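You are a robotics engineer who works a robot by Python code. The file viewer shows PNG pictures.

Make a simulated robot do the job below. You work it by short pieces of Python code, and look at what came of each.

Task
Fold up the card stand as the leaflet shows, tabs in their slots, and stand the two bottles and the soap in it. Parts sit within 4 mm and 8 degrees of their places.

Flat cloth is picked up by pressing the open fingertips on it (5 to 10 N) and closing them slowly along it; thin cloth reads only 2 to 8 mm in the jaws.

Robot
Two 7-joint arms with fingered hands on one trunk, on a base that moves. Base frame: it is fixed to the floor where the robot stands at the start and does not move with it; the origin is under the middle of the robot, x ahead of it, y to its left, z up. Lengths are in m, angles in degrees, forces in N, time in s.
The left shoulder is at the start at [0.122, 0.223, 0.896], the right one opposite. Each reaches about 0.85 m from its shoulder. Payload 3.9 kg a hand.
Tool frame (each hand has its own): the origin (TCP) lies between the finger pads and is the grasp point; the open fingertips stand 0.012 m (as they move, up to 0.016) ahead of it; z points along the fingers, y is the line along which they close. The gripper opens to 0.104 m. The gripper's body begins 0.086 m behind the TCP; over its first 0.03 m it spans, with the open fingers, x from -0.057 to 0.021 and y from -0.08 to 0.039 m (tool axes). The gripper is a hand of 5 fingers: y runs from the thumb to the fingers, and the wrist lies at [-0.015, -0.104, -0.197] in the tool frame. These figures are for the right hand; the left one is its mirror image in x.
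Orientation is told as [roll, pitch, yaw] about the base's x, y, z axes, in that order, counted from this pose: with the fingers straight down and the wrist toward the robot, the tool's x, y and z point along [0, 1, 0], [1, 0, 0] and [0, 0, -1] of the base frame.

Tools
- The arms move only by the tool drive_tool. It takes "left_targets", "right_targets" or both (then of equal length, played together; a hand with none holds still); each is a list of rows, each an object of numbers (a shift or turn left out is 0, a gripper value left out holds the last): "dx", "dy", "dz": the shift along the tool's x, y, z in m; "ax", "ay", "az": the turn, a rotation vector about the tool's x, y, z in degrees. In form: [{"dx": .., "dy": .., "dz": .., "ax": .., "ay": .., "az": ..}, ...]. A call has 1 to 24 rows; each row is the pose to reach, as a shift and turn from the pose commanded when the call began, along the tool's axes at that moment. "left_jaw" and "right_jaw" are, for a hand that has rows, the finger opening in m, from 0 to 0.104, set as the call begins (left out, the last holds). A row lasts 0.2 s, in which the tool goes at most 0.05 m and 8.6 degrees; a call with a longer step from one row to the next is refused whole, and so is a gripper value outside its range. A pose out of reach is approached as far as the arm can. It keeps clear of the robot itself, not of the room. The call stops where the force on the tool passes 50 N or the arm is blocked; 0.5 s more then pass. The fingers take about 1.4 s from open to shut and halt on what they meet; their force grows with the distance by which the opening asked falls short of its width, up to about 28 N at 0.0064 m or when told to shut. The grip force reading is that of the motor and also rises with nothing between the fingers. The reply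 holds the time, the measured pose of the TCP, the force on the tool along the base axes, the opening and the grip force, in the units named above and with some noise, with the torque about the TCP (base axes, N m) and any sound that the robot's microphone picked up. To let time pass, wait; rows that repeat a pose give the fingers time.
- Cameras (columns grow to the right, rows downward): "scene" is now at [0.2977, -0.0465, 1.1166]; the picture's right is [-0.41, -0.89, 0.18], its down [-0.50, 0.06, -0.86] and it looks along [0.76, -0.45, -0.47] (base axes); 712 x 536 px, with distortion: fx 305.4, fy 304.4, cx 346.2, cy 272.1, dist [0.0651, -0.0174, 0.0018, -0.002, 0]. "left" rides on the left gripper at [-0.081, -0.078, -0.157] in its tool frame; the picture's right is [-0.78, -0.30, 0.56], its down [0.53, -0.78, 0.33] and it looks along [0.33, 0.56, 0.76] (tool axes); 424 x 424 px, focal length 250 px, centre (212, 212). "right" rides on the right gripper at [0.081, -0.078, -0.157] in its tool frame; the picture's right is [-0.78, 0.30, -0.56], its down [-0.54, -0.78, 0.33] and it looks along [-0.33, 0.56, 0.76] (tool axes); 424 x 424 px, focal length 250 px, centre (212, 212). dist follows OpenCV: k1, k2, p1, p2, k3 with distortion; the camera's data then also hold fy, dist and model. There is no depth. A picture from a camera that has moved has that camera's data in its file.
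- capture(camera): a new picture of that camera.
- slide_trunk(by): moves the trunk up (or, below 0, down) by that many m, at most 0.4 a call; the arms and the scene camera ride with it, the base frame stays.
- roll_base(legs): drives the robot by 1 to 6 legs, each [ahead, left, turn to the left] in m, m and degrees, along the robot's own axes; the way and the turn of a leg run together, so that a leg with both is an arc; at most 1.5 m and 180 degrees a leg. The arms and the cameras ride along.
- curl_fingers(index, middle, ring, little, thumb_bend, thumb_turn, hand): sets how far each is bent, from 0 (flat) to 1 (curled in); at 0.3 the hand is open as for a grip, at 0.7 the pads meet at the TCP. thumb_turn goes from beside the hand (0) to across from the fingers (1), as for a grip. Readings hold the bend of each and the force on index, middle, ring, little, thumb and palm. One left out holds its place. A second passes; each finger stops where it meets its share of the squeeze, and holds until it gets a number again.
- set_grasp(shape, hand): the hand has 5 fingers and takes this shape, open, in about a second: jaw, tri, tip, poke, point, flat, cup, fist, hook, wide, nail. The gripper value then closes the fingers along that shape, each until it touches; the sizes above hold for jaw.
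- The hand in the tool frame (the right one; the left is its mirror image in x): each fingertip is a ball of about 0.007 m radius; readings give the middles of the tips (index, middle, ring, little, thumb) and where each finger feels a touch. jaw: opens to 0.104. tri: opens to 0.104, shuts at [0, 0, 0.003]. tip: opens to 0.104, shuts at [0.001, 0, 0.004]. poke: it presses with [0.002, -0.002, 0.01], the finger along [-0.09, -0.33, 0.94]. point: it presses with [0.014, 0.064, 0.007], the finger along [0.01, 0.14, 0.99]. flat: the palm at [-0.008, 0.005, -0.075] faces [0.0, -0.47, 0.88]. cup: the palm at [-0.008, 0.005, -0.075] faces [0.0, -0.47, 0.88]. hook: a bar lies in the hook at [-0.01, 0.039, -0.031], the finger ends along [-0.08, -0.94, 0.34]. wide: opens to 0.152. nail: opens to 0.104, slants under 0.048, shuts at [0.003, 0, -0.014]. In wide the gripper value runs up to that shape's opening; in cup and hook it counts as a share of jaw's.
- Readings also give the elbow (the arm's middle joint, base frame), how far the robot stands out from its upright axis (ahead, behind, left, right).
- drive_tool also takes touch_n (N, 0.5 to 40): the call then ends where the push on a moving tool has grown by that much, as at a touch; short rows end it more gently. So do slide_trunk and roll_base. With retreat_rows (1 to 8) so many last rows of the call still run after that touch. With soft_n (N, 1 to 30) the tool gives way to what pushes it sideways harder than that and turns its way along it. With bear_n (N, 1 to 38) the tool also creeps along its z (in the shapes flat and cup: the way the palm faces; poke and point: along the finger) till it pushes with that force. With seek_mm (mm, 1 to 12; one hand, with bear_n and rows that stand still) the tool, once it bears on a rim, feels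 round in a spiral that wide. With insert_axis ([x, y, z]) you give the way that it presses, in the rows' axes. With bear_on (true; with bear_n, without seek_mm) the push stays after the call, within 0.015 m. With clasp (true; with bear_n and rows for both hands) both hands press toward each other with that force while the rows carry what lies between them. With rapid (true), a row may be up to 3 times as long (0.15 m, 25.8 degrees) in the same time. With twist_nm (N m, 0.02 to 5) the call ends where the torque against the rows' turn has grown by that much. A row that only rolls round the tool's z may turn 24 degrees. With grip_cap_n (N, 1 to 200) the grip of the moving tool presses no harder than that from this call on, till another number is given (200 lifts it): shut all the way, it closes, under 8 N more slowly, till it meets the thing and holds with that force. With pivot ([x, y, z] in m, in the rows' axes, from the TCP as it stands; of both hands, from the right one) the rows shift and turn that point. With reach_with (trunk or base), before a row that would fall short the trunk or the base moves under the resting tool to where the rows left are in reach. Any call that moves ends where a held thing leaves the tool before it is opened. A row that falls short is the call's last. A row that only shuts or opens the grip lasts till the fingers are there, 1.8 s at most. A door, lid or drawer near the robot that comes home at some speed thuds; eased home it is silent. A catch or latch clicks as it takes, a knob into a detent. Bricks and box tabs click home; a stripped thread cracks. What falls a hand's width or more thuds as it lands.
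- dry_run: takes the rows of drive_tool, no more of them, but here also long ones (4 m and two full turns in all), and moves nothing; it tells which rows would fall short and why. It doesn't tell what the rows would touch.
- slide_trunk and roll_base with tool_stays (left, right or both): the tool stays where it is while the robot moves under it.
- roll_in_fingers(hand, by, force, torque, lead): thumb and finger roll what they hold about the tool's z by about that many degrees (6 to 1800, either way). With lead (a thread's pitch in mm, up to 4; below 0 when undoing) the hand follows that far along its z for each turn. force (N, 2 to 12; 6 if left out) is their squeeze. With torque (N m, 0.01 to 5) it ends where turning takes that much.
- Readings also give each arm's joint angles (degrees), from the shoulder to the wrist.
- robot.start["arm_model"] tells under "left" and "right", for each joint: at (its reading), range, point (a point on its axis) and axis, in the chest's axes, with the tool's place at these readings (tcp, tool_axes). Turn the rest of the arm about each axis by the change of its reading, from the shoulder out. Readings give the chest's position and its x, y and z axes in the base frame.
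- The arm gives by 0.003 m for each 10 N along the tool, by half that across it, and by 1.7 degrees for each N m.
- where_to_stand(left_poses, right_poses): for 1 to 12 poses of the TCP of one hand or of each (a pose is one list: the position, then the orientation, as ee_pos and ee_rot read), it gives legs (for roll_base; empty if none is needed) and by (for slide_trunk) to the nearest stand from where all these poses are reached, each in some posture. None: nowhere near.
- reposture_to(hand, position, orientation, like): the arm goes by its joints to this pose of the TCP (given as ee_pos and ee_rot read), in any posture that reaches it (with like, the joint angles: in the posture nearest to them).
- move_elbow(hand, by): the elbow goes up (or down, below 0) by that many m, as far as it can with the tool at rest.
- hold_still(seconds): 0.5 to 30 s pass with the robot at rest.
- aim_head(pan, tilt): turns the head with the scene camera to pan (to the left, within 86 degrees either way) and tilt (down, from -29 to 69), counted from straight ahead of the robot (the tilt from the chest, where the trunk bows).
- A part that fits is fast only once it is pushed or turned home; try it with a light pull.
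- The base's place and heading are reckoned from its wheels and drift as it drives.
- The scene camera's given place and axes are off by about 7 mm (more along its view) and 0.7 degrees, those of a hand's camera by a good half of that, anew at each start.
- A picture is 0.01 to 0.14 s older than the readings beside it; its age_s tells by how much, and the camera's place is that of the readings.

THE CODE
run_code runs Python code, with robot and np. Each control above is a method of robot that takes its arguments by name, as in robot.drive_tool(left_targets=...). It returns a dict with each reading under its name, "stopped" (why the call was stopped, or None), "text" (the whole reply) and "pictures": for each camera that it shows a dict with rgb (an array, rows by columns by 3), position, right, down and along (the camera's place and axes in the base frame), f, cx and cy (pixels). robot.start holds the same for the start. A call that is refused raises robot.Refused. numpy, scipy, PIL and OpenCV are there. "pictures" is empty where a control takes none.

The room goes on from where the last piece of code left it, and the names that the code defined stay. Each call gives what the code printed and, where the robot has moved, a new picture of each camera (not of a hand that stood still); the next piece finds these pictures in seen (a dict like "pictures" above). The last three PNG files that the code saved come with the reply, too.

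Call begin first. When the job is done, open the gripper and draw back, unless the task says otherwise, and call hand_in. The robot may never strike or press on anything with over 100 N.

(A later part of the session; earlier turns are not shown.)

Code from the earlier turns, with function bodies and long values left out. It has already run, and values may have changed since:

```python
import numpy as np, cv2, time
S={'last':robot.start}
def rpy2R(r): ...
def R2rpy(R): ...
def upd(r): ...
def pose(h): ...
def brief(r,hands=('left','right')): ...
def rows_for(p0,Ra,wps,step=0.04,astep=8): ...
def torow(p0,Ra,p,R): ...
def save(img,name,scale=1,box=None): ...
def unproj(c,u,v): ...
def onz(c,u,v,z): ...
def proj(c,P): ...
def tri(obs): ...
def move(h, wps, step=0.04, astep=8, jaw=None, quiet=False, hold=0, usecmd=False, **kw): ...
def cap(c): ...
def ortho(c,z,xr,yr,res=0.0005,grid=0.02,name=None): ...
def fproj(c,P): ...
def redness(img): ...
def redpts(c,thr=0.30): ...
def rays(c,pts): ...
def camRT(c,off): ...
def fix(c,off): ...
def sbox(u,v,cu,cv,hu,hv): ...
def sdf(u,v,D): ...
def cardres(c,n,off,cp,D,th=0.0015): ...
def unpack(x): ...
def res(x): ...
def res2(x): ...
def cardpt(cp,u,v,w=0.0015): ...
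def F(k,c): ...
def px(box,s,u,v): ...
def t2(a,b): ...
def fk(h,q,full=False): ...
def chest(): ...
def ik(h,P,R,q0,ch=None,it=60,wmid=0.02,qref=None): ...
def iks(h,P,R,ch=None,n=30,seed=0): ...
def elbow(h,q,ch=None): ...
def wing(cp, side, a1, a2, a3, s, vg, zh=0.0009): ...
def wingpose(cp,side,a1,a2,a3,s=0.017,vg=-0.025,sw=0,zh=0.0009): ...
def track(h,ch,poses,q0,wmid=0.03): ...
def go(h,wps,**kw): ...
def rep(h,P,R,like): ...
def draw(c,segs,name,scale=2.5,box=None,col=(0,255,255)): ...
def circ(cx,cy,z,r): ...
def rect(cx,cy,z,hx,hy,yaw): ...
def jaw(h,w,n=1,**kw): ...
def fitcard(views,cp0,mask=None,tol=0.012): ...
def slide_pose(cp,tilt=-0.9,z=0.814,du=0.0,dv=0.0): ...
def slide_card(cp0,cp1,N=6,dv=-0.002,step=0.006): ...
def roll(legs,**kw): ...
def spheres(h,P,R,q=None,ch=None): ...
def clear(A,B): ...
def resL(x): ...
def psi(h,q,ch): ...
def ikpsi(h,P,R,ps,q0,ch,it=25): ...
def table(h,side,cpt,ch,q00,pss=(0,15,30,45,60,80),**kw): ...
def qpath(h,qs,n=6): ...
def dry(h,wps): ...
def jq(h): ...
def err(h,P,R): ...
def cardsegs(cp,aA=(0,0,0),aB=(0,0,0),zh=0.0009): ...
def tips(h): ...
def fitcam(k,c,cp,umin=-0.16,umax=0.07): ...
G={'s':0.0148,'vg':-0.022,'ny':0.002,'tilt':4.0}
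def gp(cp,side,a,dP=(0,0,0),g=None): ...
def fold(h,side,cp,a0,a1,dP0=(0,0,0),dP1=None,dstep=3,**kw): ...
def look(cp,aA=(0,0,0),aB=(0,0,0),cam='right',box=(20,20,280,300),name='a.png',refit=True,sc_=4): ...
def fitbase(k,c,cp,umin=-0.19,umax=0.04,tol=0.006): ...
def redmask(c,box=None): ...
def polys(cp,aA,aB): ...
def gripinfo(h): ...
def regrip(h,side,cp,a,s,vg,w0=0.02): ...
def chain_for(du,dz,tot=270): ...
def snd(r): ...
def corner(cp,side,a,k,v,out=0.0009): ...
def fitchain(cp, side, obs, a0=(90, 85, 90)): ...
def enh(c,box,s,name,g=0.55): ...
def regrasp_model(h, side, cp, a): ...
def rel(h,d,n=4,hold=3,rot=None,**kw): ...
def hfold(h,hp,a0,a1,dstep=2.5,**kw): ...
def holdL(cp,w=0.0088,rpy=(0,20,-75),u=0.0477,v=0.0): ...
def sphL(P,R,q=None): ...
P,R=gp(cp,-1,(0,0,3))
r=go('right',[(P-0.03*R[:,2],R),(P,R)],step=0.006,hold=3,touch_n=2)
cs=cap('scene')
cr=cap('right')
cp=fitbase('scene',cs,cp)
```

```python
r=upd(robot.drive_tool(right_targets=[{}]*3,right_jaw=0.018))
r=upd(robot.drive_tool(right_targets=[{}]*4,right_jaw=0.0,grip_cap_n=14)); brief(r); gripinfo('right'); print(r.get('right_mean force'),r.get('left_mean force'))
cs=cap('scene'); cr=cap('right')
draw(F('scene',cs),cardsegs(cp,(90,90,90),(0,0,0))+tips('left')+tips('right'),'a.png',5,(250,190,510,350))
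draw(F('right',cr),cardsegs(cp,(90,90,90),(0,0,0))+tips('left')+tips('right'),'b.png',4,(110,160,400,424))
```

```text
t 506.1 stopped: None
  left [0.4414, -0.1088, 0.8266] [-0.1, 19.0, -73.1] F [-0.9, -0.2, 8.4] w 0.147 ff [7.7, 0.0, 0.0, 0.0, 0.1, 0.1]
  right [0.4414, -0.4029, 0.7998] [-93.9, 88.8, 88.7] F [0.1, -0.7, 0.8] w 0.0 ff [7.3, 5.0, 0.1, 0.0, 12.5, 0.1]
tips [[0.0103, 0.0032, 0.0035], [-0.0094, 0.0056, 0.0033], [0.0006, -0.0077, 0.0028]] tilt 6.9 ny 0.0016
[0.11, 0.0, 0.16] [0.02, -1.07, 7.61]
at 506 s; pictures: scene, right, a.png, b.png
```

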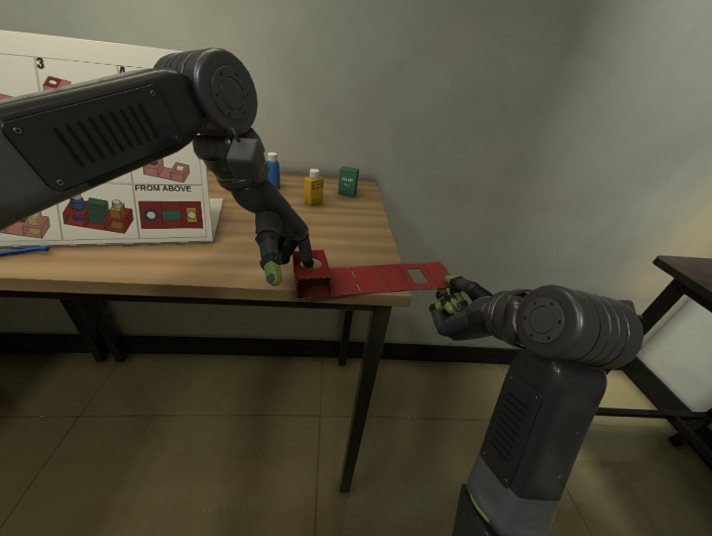

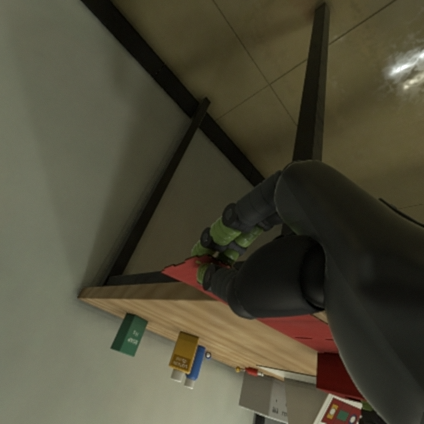

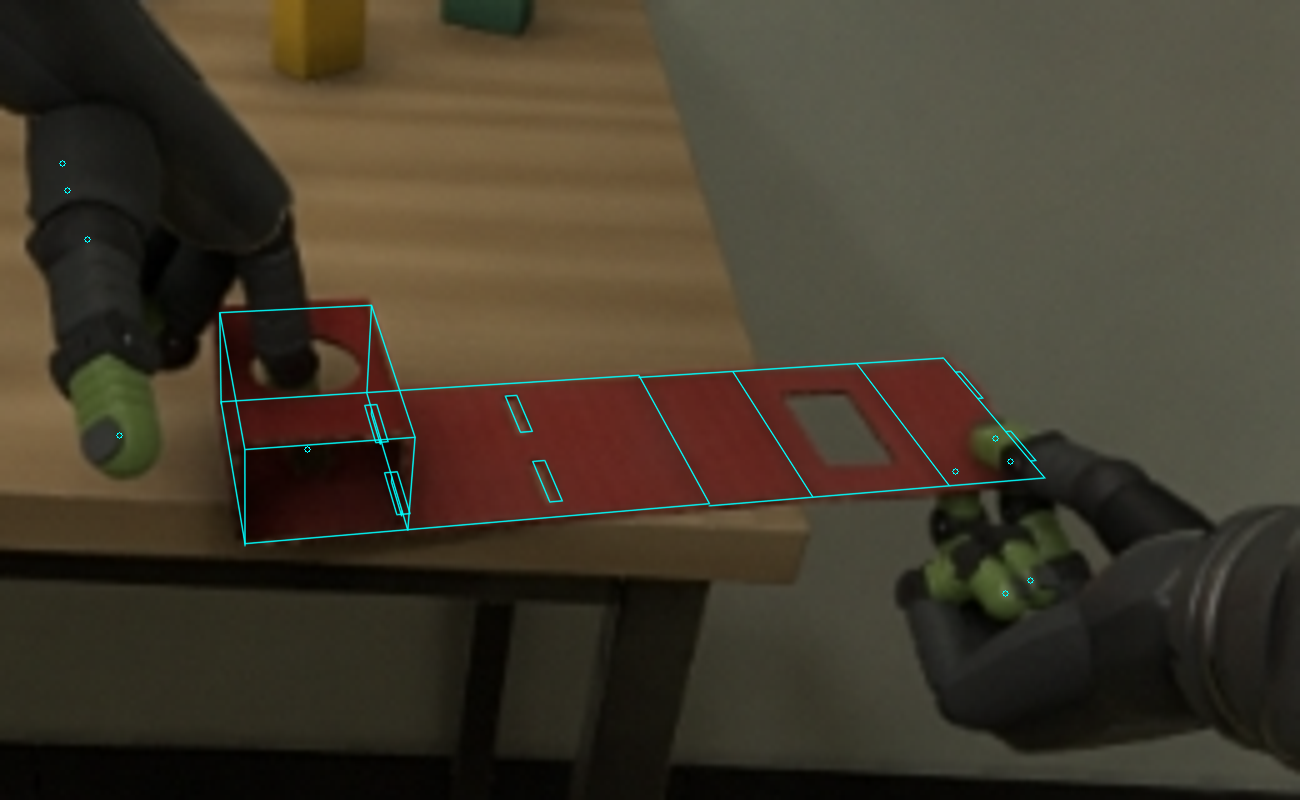

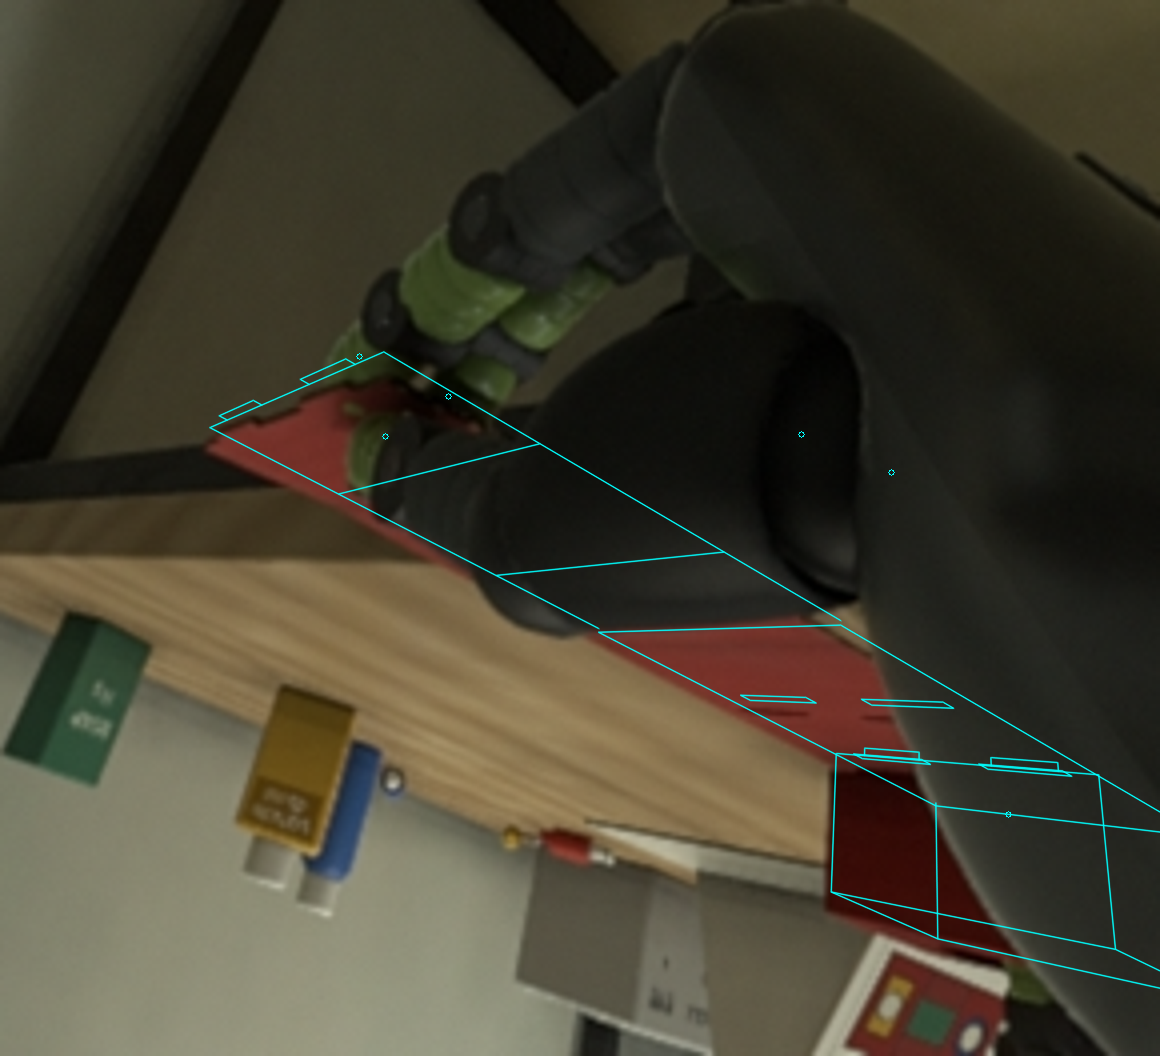

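```python
G.update(tilt=6.9,ny=0.0016)
a=(0,-1.5,7.4)
print(err('right',*gp(cp,-1,a)))
b=(20,2,4); r=fold('right',-1,cp,a,b); a=b
b=(55,4,4); r=fold('right',-1,cp,a,b); a=b
cs=cap('scene'); cl=cap('left'); cr=cap('right'); jq('right')
S['urange']=(-0.07,0.015)
draw(F('scene',cs),cardsegs(cp,(90,90,90),a)+tips('left')+tips('right'),'a.png',5,(250,170,510,350))
draw(F('right',cr),cardsegs(cp,(90,90,90),a)+tips('left')+tips('right'),'b.png',3,(110,160,424,424))
```

```text
(array([-0. ,  0.1, -0.5]), array([ 0.2, -0.1,  0.1]))
(20.0, 2.0, 4.0) stop: None [-0.1 -0.7  0.4] [-0.1 -0.1 -0.1] F [-0.18, 0.49, -0.74] T [-0.02, 0.02, 0.01] ff [7.2, 6.7, 0.1, 0.0, 13.0, 0.1] | hold [-0.9, 0.5, 9.1] 8.4
(55.0, 4.0, 4.0) stop: None [-1.2  0.2 -0.1] [ 0.1  0.  -0. ] F [0.29, -0.47, -1.95] T [-0.05, 0.05, 0.01] ff [6.6, 7.5, 0.0, 0.0, 13.1, 0.0] | hold [-1.2, 1.7, 11.4] 11.6
  q [69.7, 13.2, -20.6, 119.6, -22.1, -104.6, 149.0] elbow [0.1308, -0.3928, 0.6816] psi 24
at 511 s; pictures: scene, right, a.png, b.png
```

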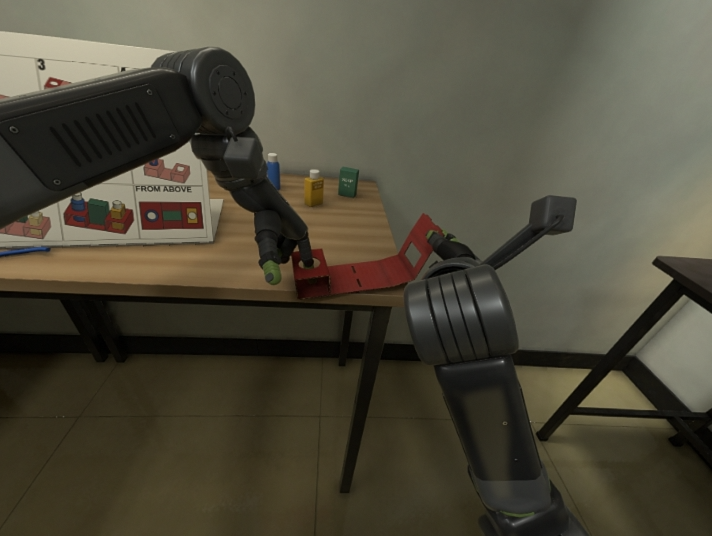

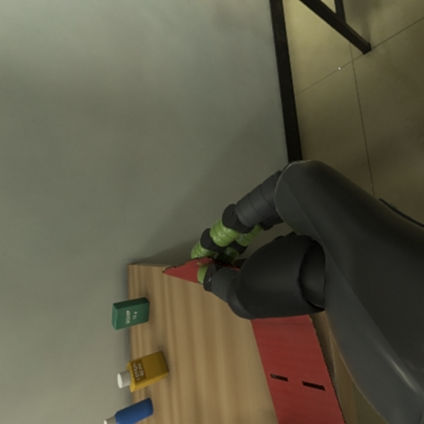

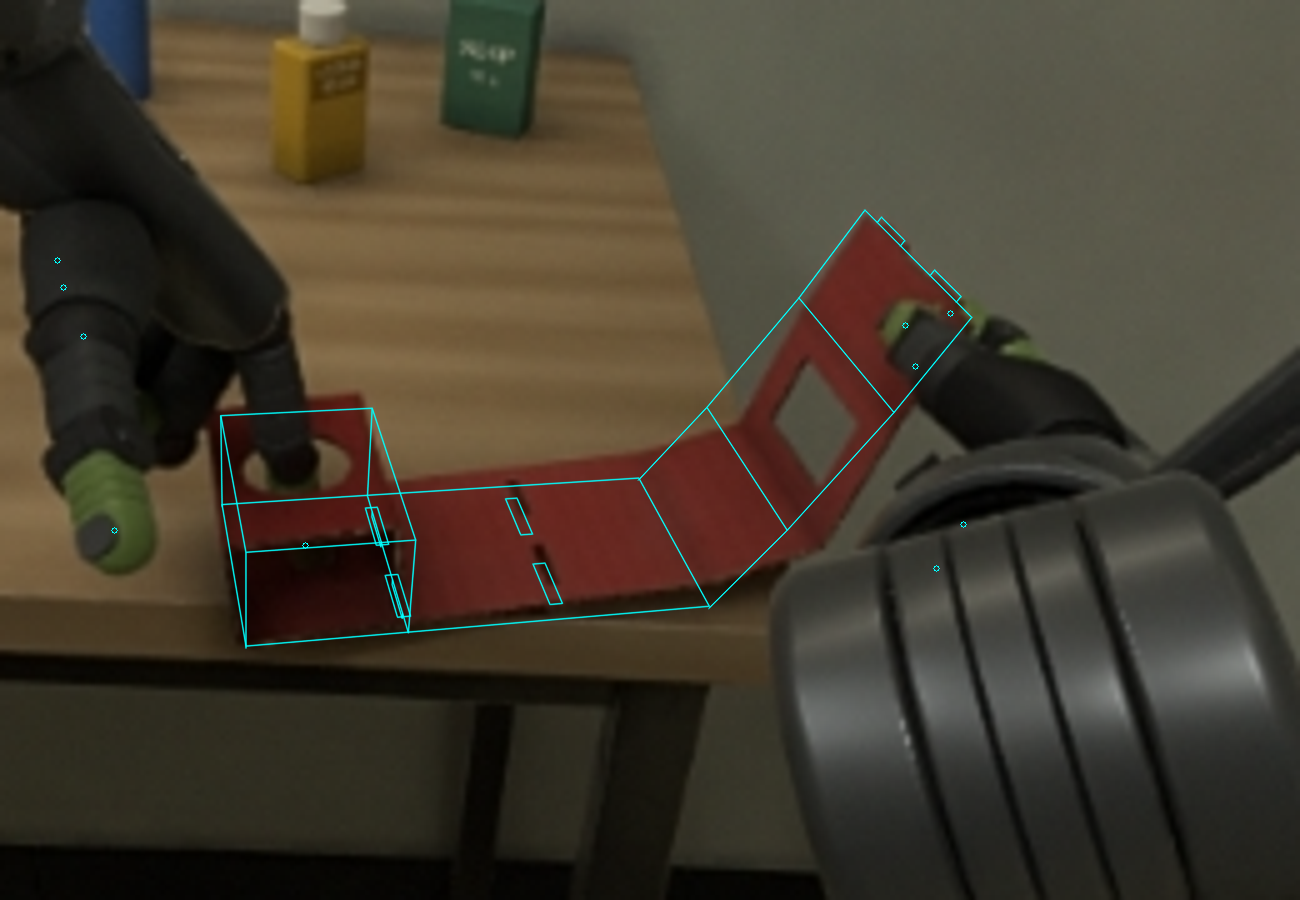

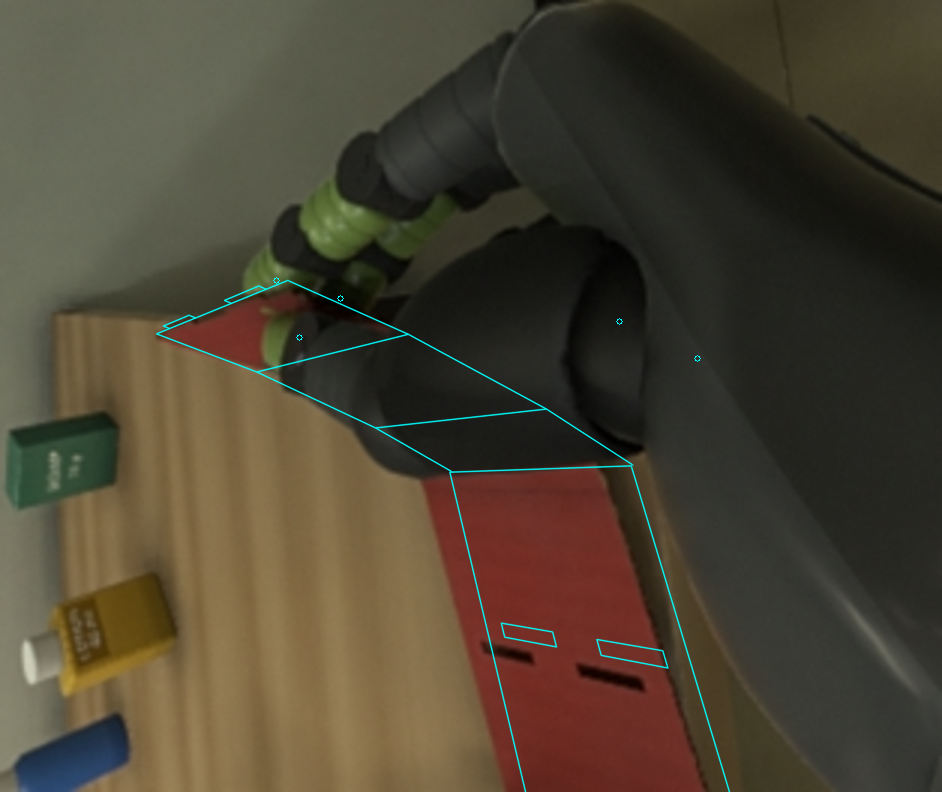

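```python
b=(20,57,-12)
P,R=gp(cp,-1,b)
r=move('right',[(P,R)],step=0.002,usecmd=True,hold=4,quiet=True); a=b
print(r['right_mean force'],r['right_wrist_torque'],r['left_wrist_force'],r['left_finger forces'])
cs=cap('scene'); cl=cap('left'); cr=cap('right')
draw(F('scene',cs),cardsegs(cp,(90,90,90),a)+tips('left')+tips('right'),'a.png',5,(250,170,510,350))
draw(F('right',cr),cardsegs(cp,(90,90,90),a)+tips('left')+tips('right'),'b.png',3,(110,160,424,424))
draw(F('left',cl),cardsegs(cp,(90,90,90),a)+tips('left'),'c.png',4,(80,0,300,240))
```

```text
[-0.11, -0.6, -1.18] [-0.03, 0.02, 0.0] [0.2, -0.3, 8.5] [8.7, 0.0, 0.0, 0.0, 0.0, 0.0]
at 513 s; pictures: scene, right, a.png, b.png, c.png
```

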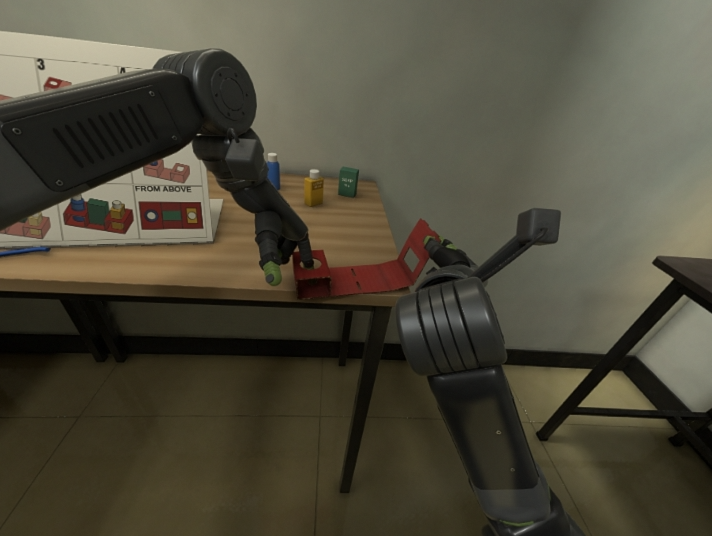

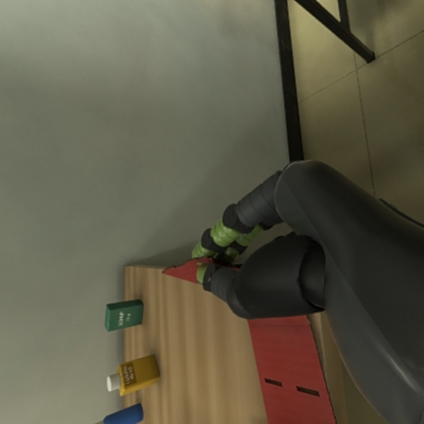

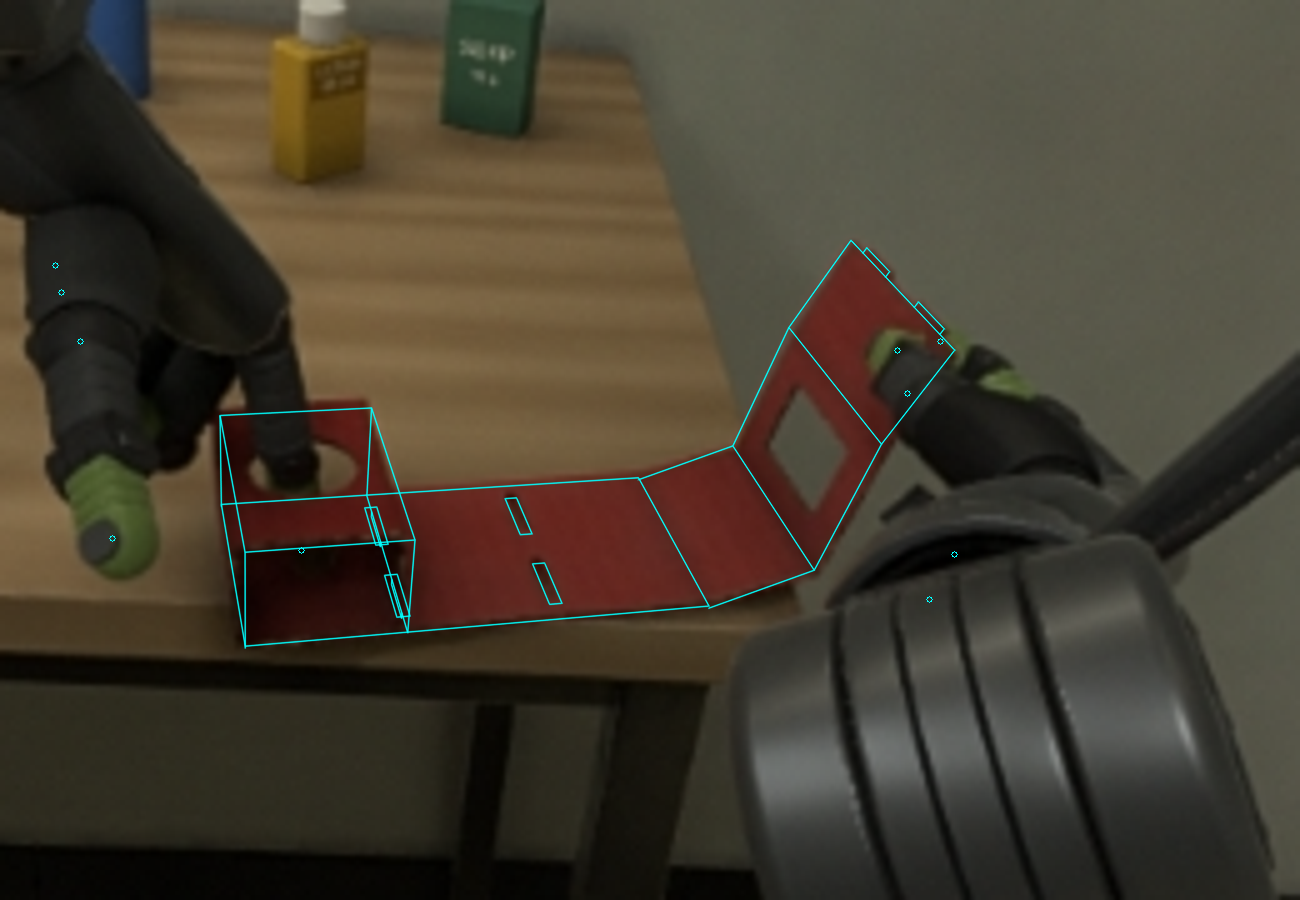

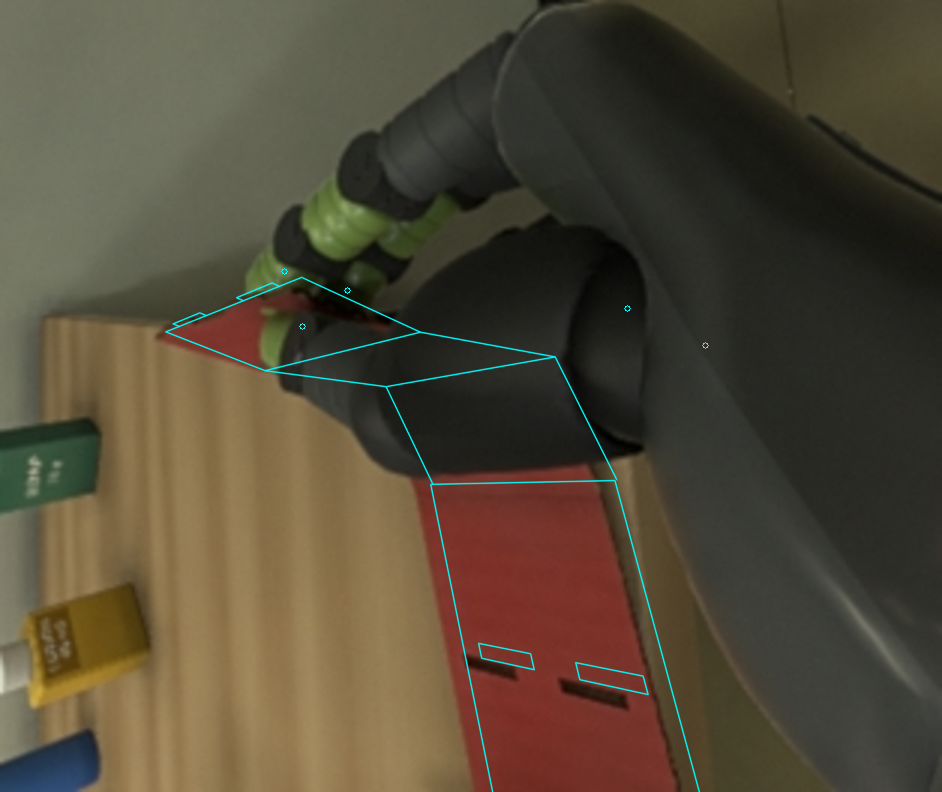

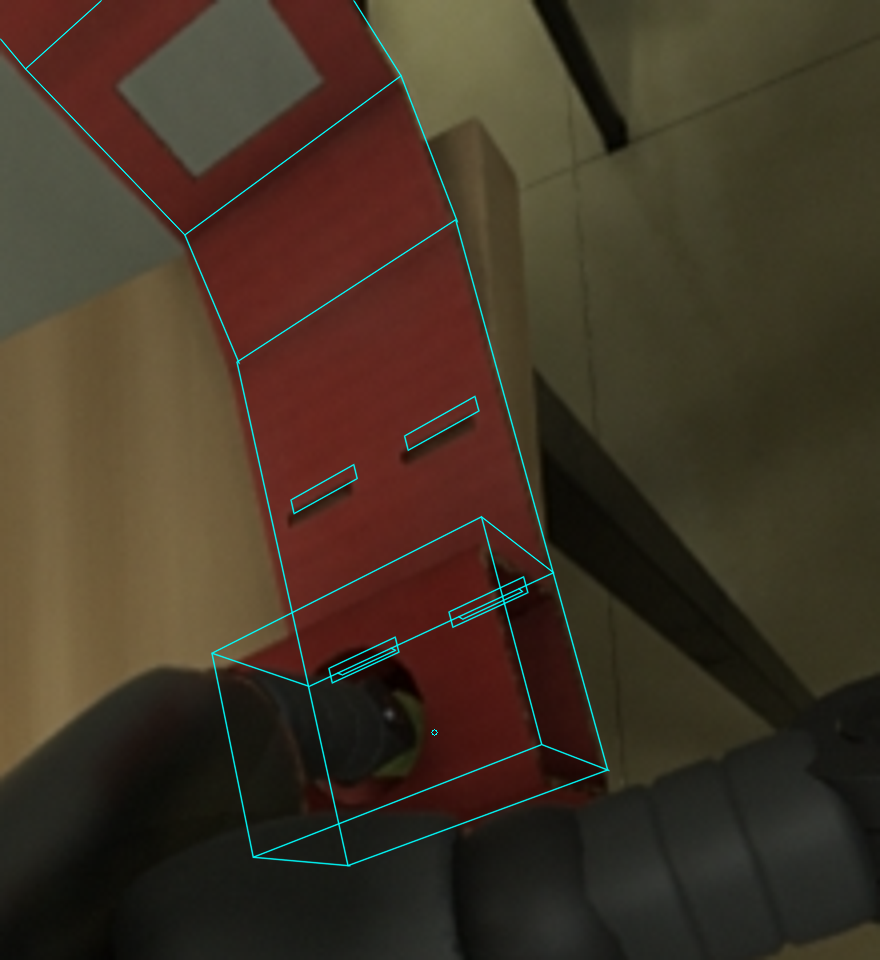

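```python
for i in range(5):
    r=rel('left',[0,0,-0.0012],n=2,hold=4)
    if r['left_mean force'][2]>14.5: break
print(r['left_bend'],tips('left')[0],r['right_wrist_force'])
h0=r['left_finger forces'][0]
for a1_ in (26,32,38,45):
    b=(a1_,57,-14); r=fold('right',-1,cp,a,b); a=b
    if r['left_finger forces'][0]>h0+2.5: break
cs=cap('scene'); cl=cap('left'); cr=cap('right')
draw(F('scene',cs),cardsegs(cp,(90,90,90),a)+tips('left')+tips('right'),'a.png',5,(250,170,510,350))
draw(F('left',cl),cardsegs(cp,(90,90,90),a)+tips('left'),'c.png',4,(80,0,300,240))
```

```text
t 514.7 stopped: None
  left [0.4415, -0.1073, 0.8267] [-0.1, 18.7, -73.0] F [-0.4, 1.6, 9.8] w 0.1474 ff [9.5, 0.1, 0.0, 0.0, 0.1, 0.0]
   mean [-0.77, 0.95, 9.7]
t 516.0 stopped: None
  left [0.4426, -0.1083, 0.8263] [-0.2, 18.5, -73.1] F [-1.1, 1.5, 11.7] w 0.1474 ff [11.7, 0.1, 0.0, 0.0, 0.1, 0.1]
   mean [-0.59, 1.9, 11.59]
t 517.3 stopped: None
  left [0.4425, -0.1082, 0.8258] [-0.2, 18.2, -73.1] F [-0.4, 1.6, 13.9] w 0.1474 ff [13.4, 0.0, 0.0, 0.1, 0.1, 0.0]
   mean [-0.72, 1.91, 12.97]
t 518.6 stopped: None
  left [0.4423, -0.1072, 0.8251] [-0.1, 18.0, -73.2] F [-1.1, 2.3, 14.5] w 0.1472 ff [15.2, 0.1, 0.0, 0.1, 0.0, 0.1]
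   mean [-1.55, 2.36, 15.14]
[0.19, 1.0, 1.0, 1.0, 0.34, 0.1] [[ 0.4557 -0.1777  0.8058]] [-0.5, -0.7, -3.0]
(26.0, 57.0, -14.0) stop: None [-0.7  0.9 -0.3] [ 0.2  0.  -0.1] F [0.53, -0.3, -2.64] T [-0.02, 0.03, -0.02] ff [7.4, 7.1, 0.0, 0.0, 13.5, 0.0] | hold [-2.2, 2.3, 14.8] 14.8
(32.0, 57.0, -14.0) stop: None [-0.1  2.   0.7] [-0.   0.   0.2] F [0.5, -0.6, -2.3] T [-0.03, 0.01, -0.02] ff [7.7, 7.4, 0.0, 0.0, 14.1, 0.0] | hold [-2.4, 2.3, 15.4] 14.9
(38.0, 57.0, -14.0) stop: None [-1.   1.1 -1. ] [-0.   0.1  0.2] F [0.75, -0.91, -2.38] T [-0.07, 0.07, 0.0] ff [7.5, 7.5, 0.0, 0.0, 14.1, 0.0] | hold [-1.2, 2.5, 14.6] 14.6
(45.0, 57.0, -14.0) stop: None [ 0.6  0.3 -0.4] [-0.   0.1  0.1] F [0.63, -0.88, -1.85] T [-0.05, 0.03, -0.06] ff [7.6, 7.5, 0.0, 0.1, 14.0, 0.0] | hold [-0.6, 1.5, 15.1] 14.6
at 523 s; pictures: scene, right, a.png, c.png
```

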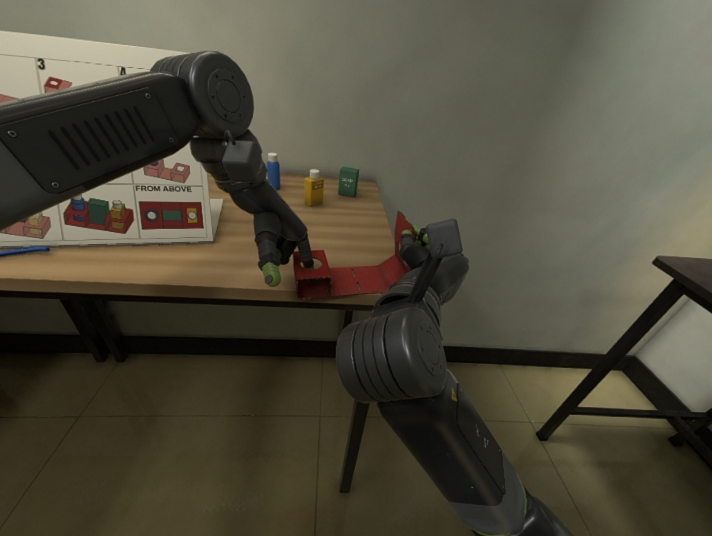

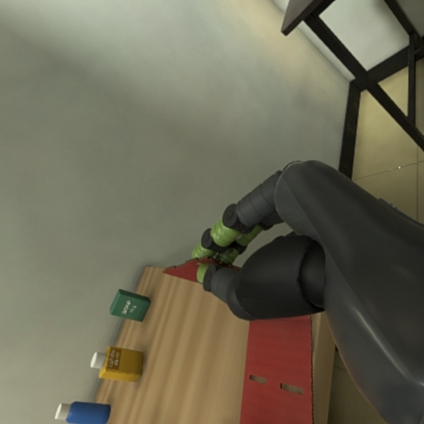

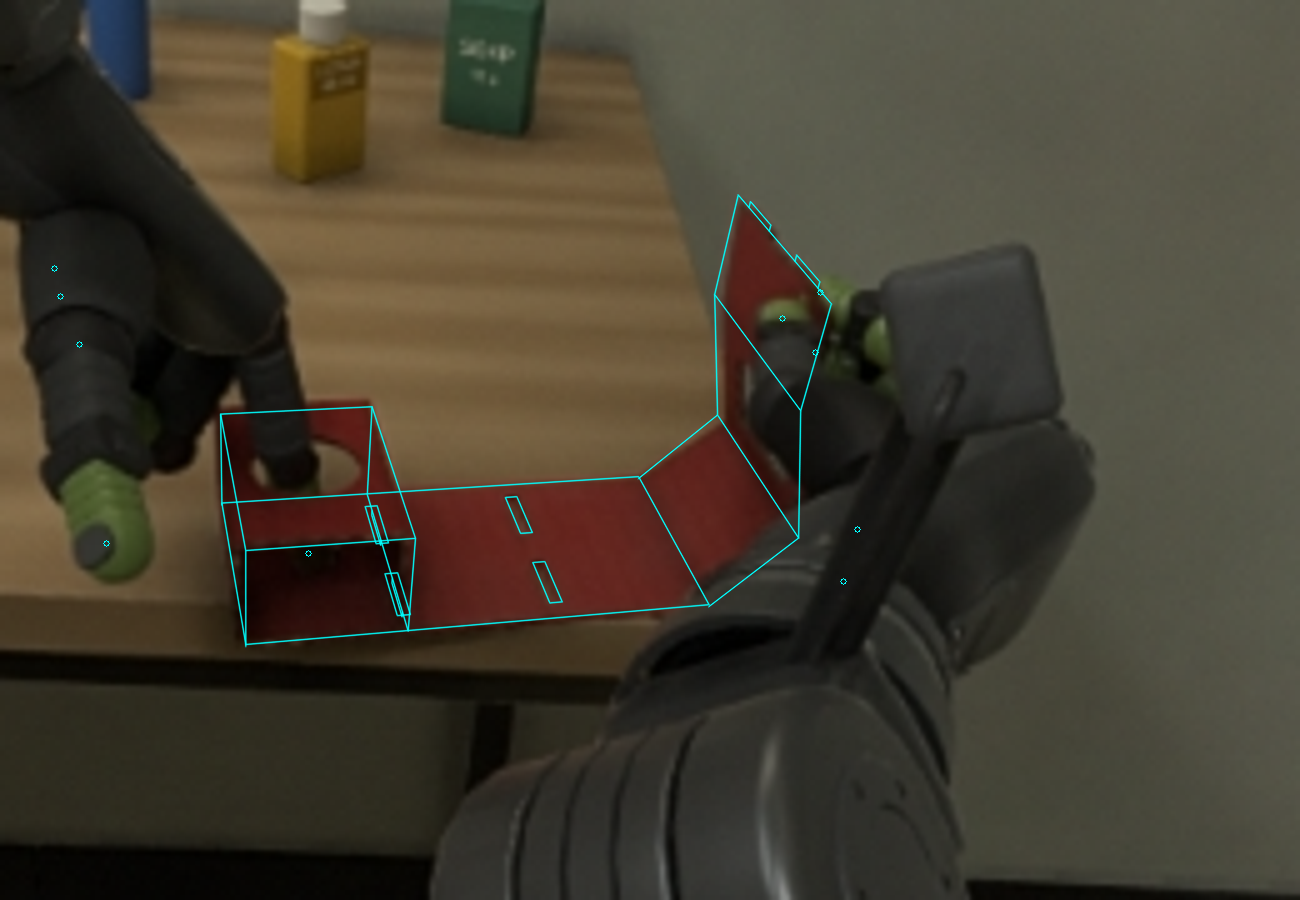

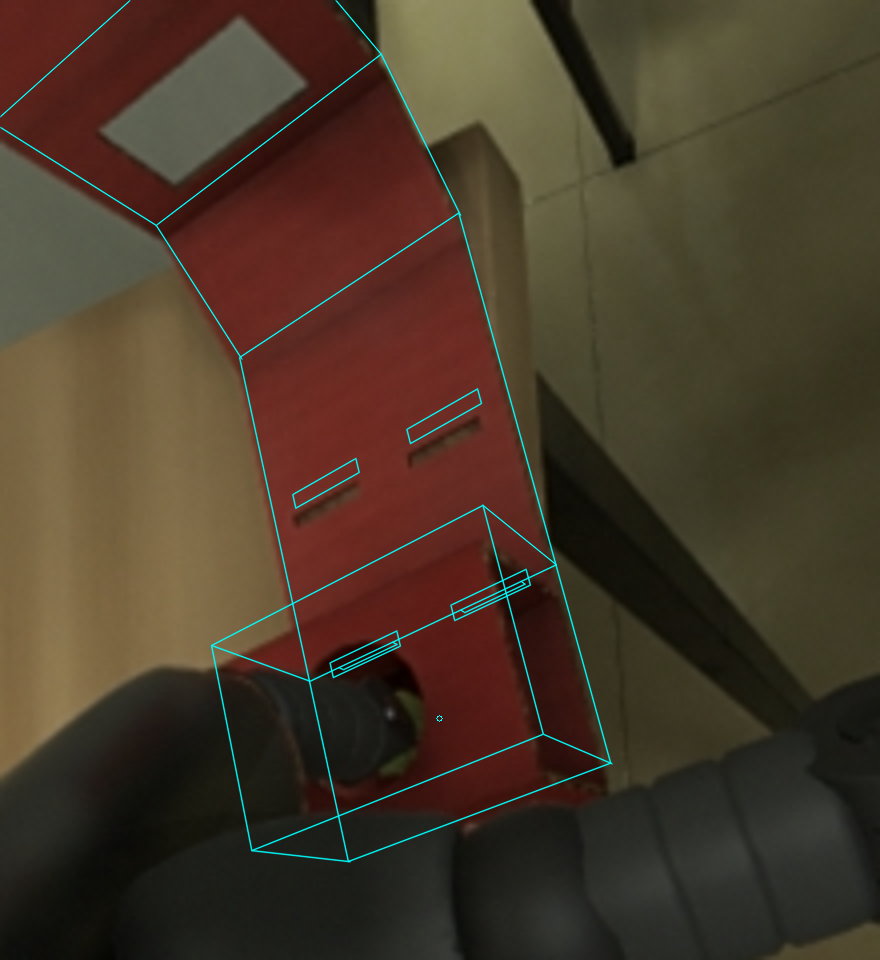

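```python
h0=15
for b in ((60,55,-14),(75,50,-14),(90,45,-14)):
    r=fold('right',-1,cp,a,b); a=b
    if r['left_finger forces'][0]>h0+2.5 or r['stopped']: break
cs=cap('scene'); cl=cap('left'); cr=cap('right'); jq('right')
draw(F('scene',cs),cardsegs(cp,(90,90,90),a)+tips('left')+tips('right'),'a.png',5,(250,170,510,350))
draw(F('left',cl),cardsegs(cp,(90,90,90),a)+tips('left'),'c.png',3,(0,0,400,260))
```

```text
(60.0, 55.0, -14.0) stop: None [-0.6 -0.4 -0.4] [ 0.1  0.2 -0.1] F [0.7, -1.52, -2.17] T [-0.04, -0.01, -0.02] ff [7.7, 7.2, 0.0, 0.0, 14.0, 0.0] | hold [-2.3, 1.7, 14.8] 14.4
(75.0, 50.0, -14.0) stop: None [-0.5 -0.5 -0.9] [-0.1 -0.2 -0.1] F [0.86, -2.17, -1.45] T [-0.04, 0.04, -0.07] ff [7.5, 7.5, 0.0, 0.0, 14.1, 0.0] | hold [-0.8, 2.4, 14.2] 14.4
(90.0, 45.0, -14.0) stop: None [-0.5 -0.9 -0.1] [ 0.  -0.2 -0.1] F [1.16, -2.14, -1.1] T [-0.08, 0.0, -0.07] ff [7.2, 7.3, 0.0, 0.0, 13.4, 0.0] | hold [-1.5, 1.8, 15.0] 14.2
  q [70.1, 18.9, -50.1, 114.2, -53.2, -91.9, 126.3] elbow [0.1246, -0.415, 0.6816] psi 45
at 528 s; pictures: scene, right, a.png, c.png
```

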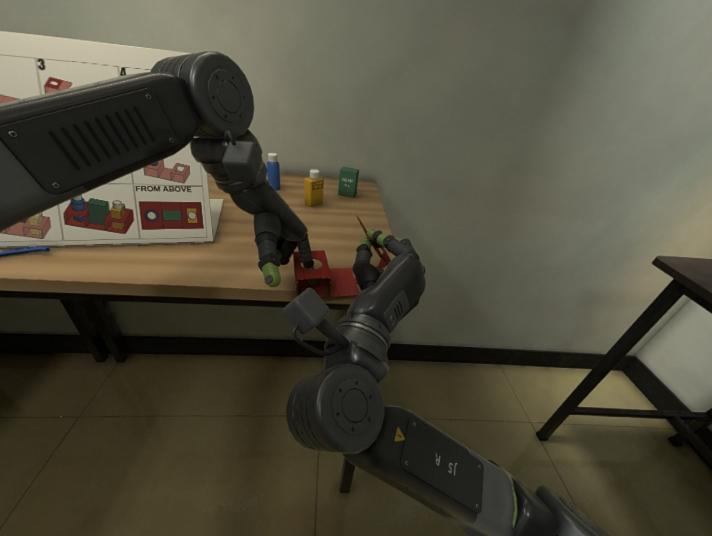

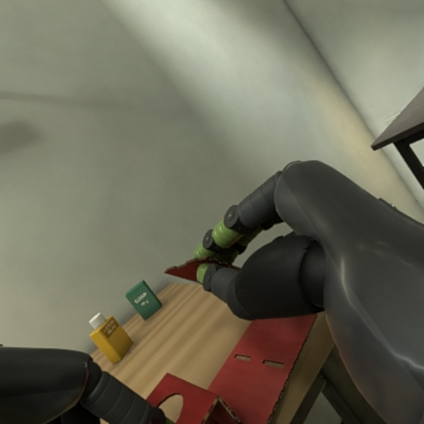

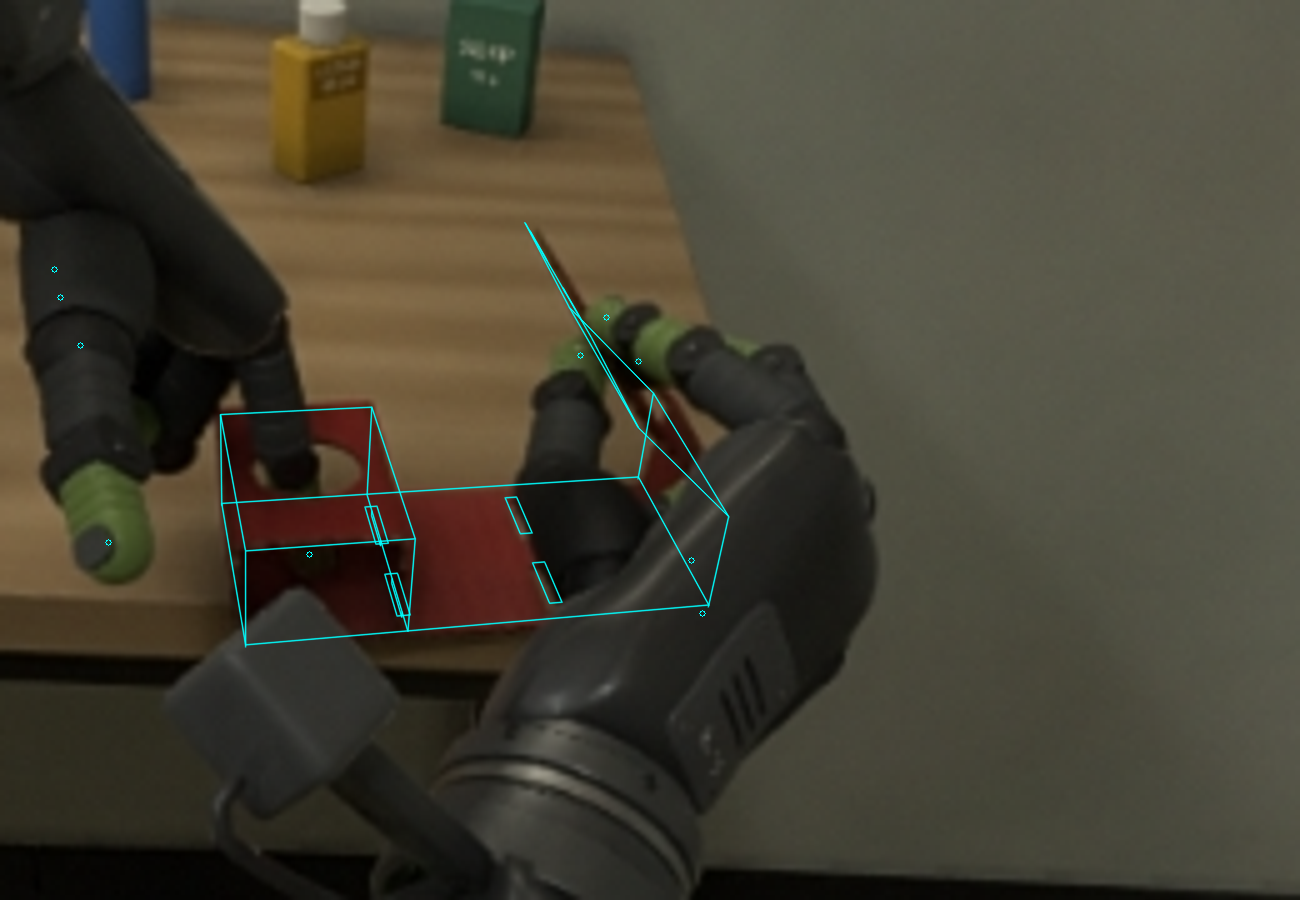

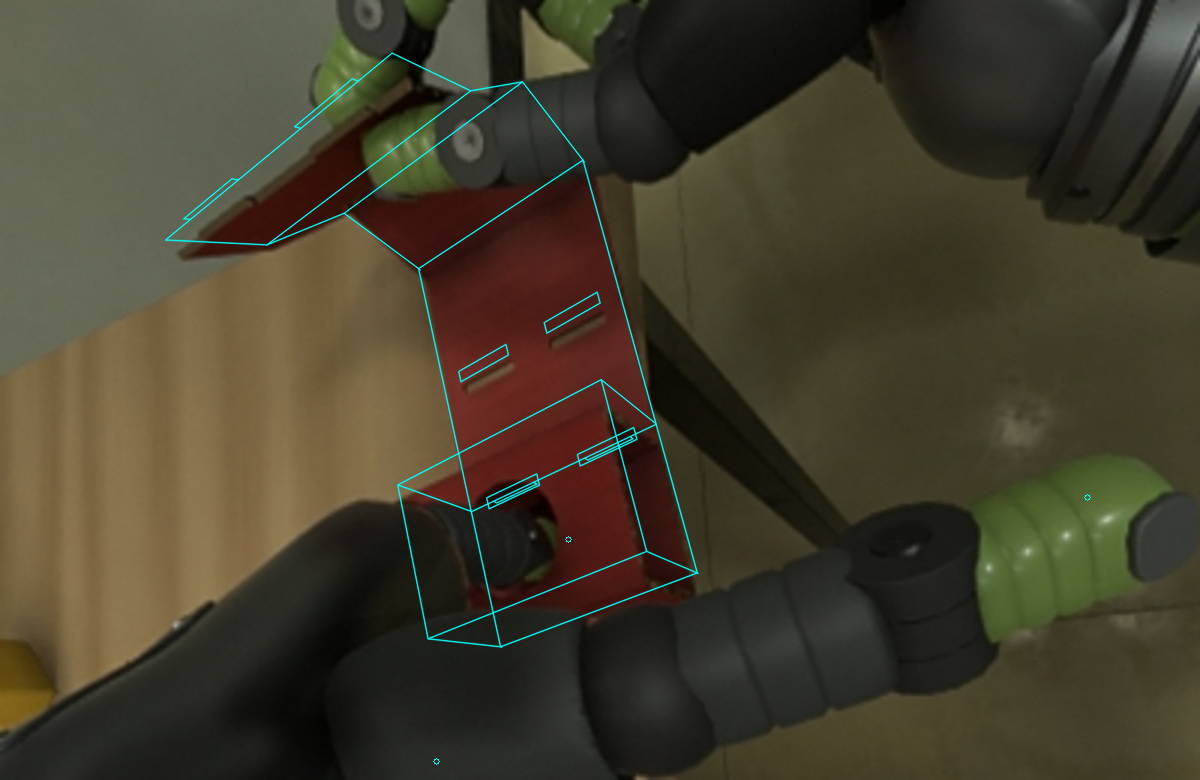

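```python
def clr(aa):
    P,R=pose('left'); A=sphL(P,R,np.array(S['last']['left_joint angles']))
    Pr,Rr=gp(cp,-1,aa); q,e=ik('right',Pr,Rr,np.array(S['last']['right_joint angles']))
    d,i=clear(A,spheres('right',Pr,Rr,q)); return round(d,3),i
for b in ((107,36,-16),(126,26,-17),(90,60,-5),(75,95,-3),(60,125,-2)): print(b,clr(b))
for b in ((107,36,-16),(126,26,-17)):
    r=fold('right',-1,cp,a,b,touch_n=6); a=b
    if r['left_finger forces'][0]>h0+2.5 or r['stopped']: break
cs=cap('scene'); cl=cap('left'); cr=cap('right'); jq('right')
draw(F('scene',cs),cardsegs(cp,(90,90,90),a)+tips('left')+tips('right'),'a.png',5,(250,170,510,350))
draw(F('left',cl),cardsegs(cp,(90,90,90),a)+tips('left'),'c.png',3,(0,0,400,260))
```

```text
(107, 36, -16) (np.float64(0.03), (np.int64(15), np.int64(9)))
(126, 26, -17) (np.float64(0.033), (np.int64(14), np.int64(3)))
(90, 60, -5) (np.float64(0.037), (np.int64(15), np.int64(9)))
(75, 95, -3) (np.float64(0.045), (np.int64(14), np.int64(0)))
(60, 125, -2) (np.float64(0.053), (np.int64(14), np.int64(0)))
(107.0, 36.0, -16.0) stop: None [-0.1  0.3 -0.3] [-0.1  0.2  0.1] F [0.27, -0.85, 0.47] T [-0.01, -0.01, -0.01] ff [7.7, 6.7, 0.0, 0.0, 13.9, 0.0] | hold [-1.1, 3.3, 13.6] 14.4
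(126.0, 26.0, -17.0) stop: None [-0.   0.6 -0.1] [ 0.1 -0.2  0.1] F [1.51, -0.72, 0.05] T [-0.01, 0.04, -0.05] ff [7.0, 7.2, 0.0, 0.0, 13.9, 0.1] | hold [-1.6, 1.0, 12.4] 14.1
  q [70.2, 19.7, -57.7, 110.7, -60.1, -89.0, 122.6] elbow [0.1232, -0.4173, 0.6795] psi 49
at 531 s; pictures: scene, right, a.png, c.png
```

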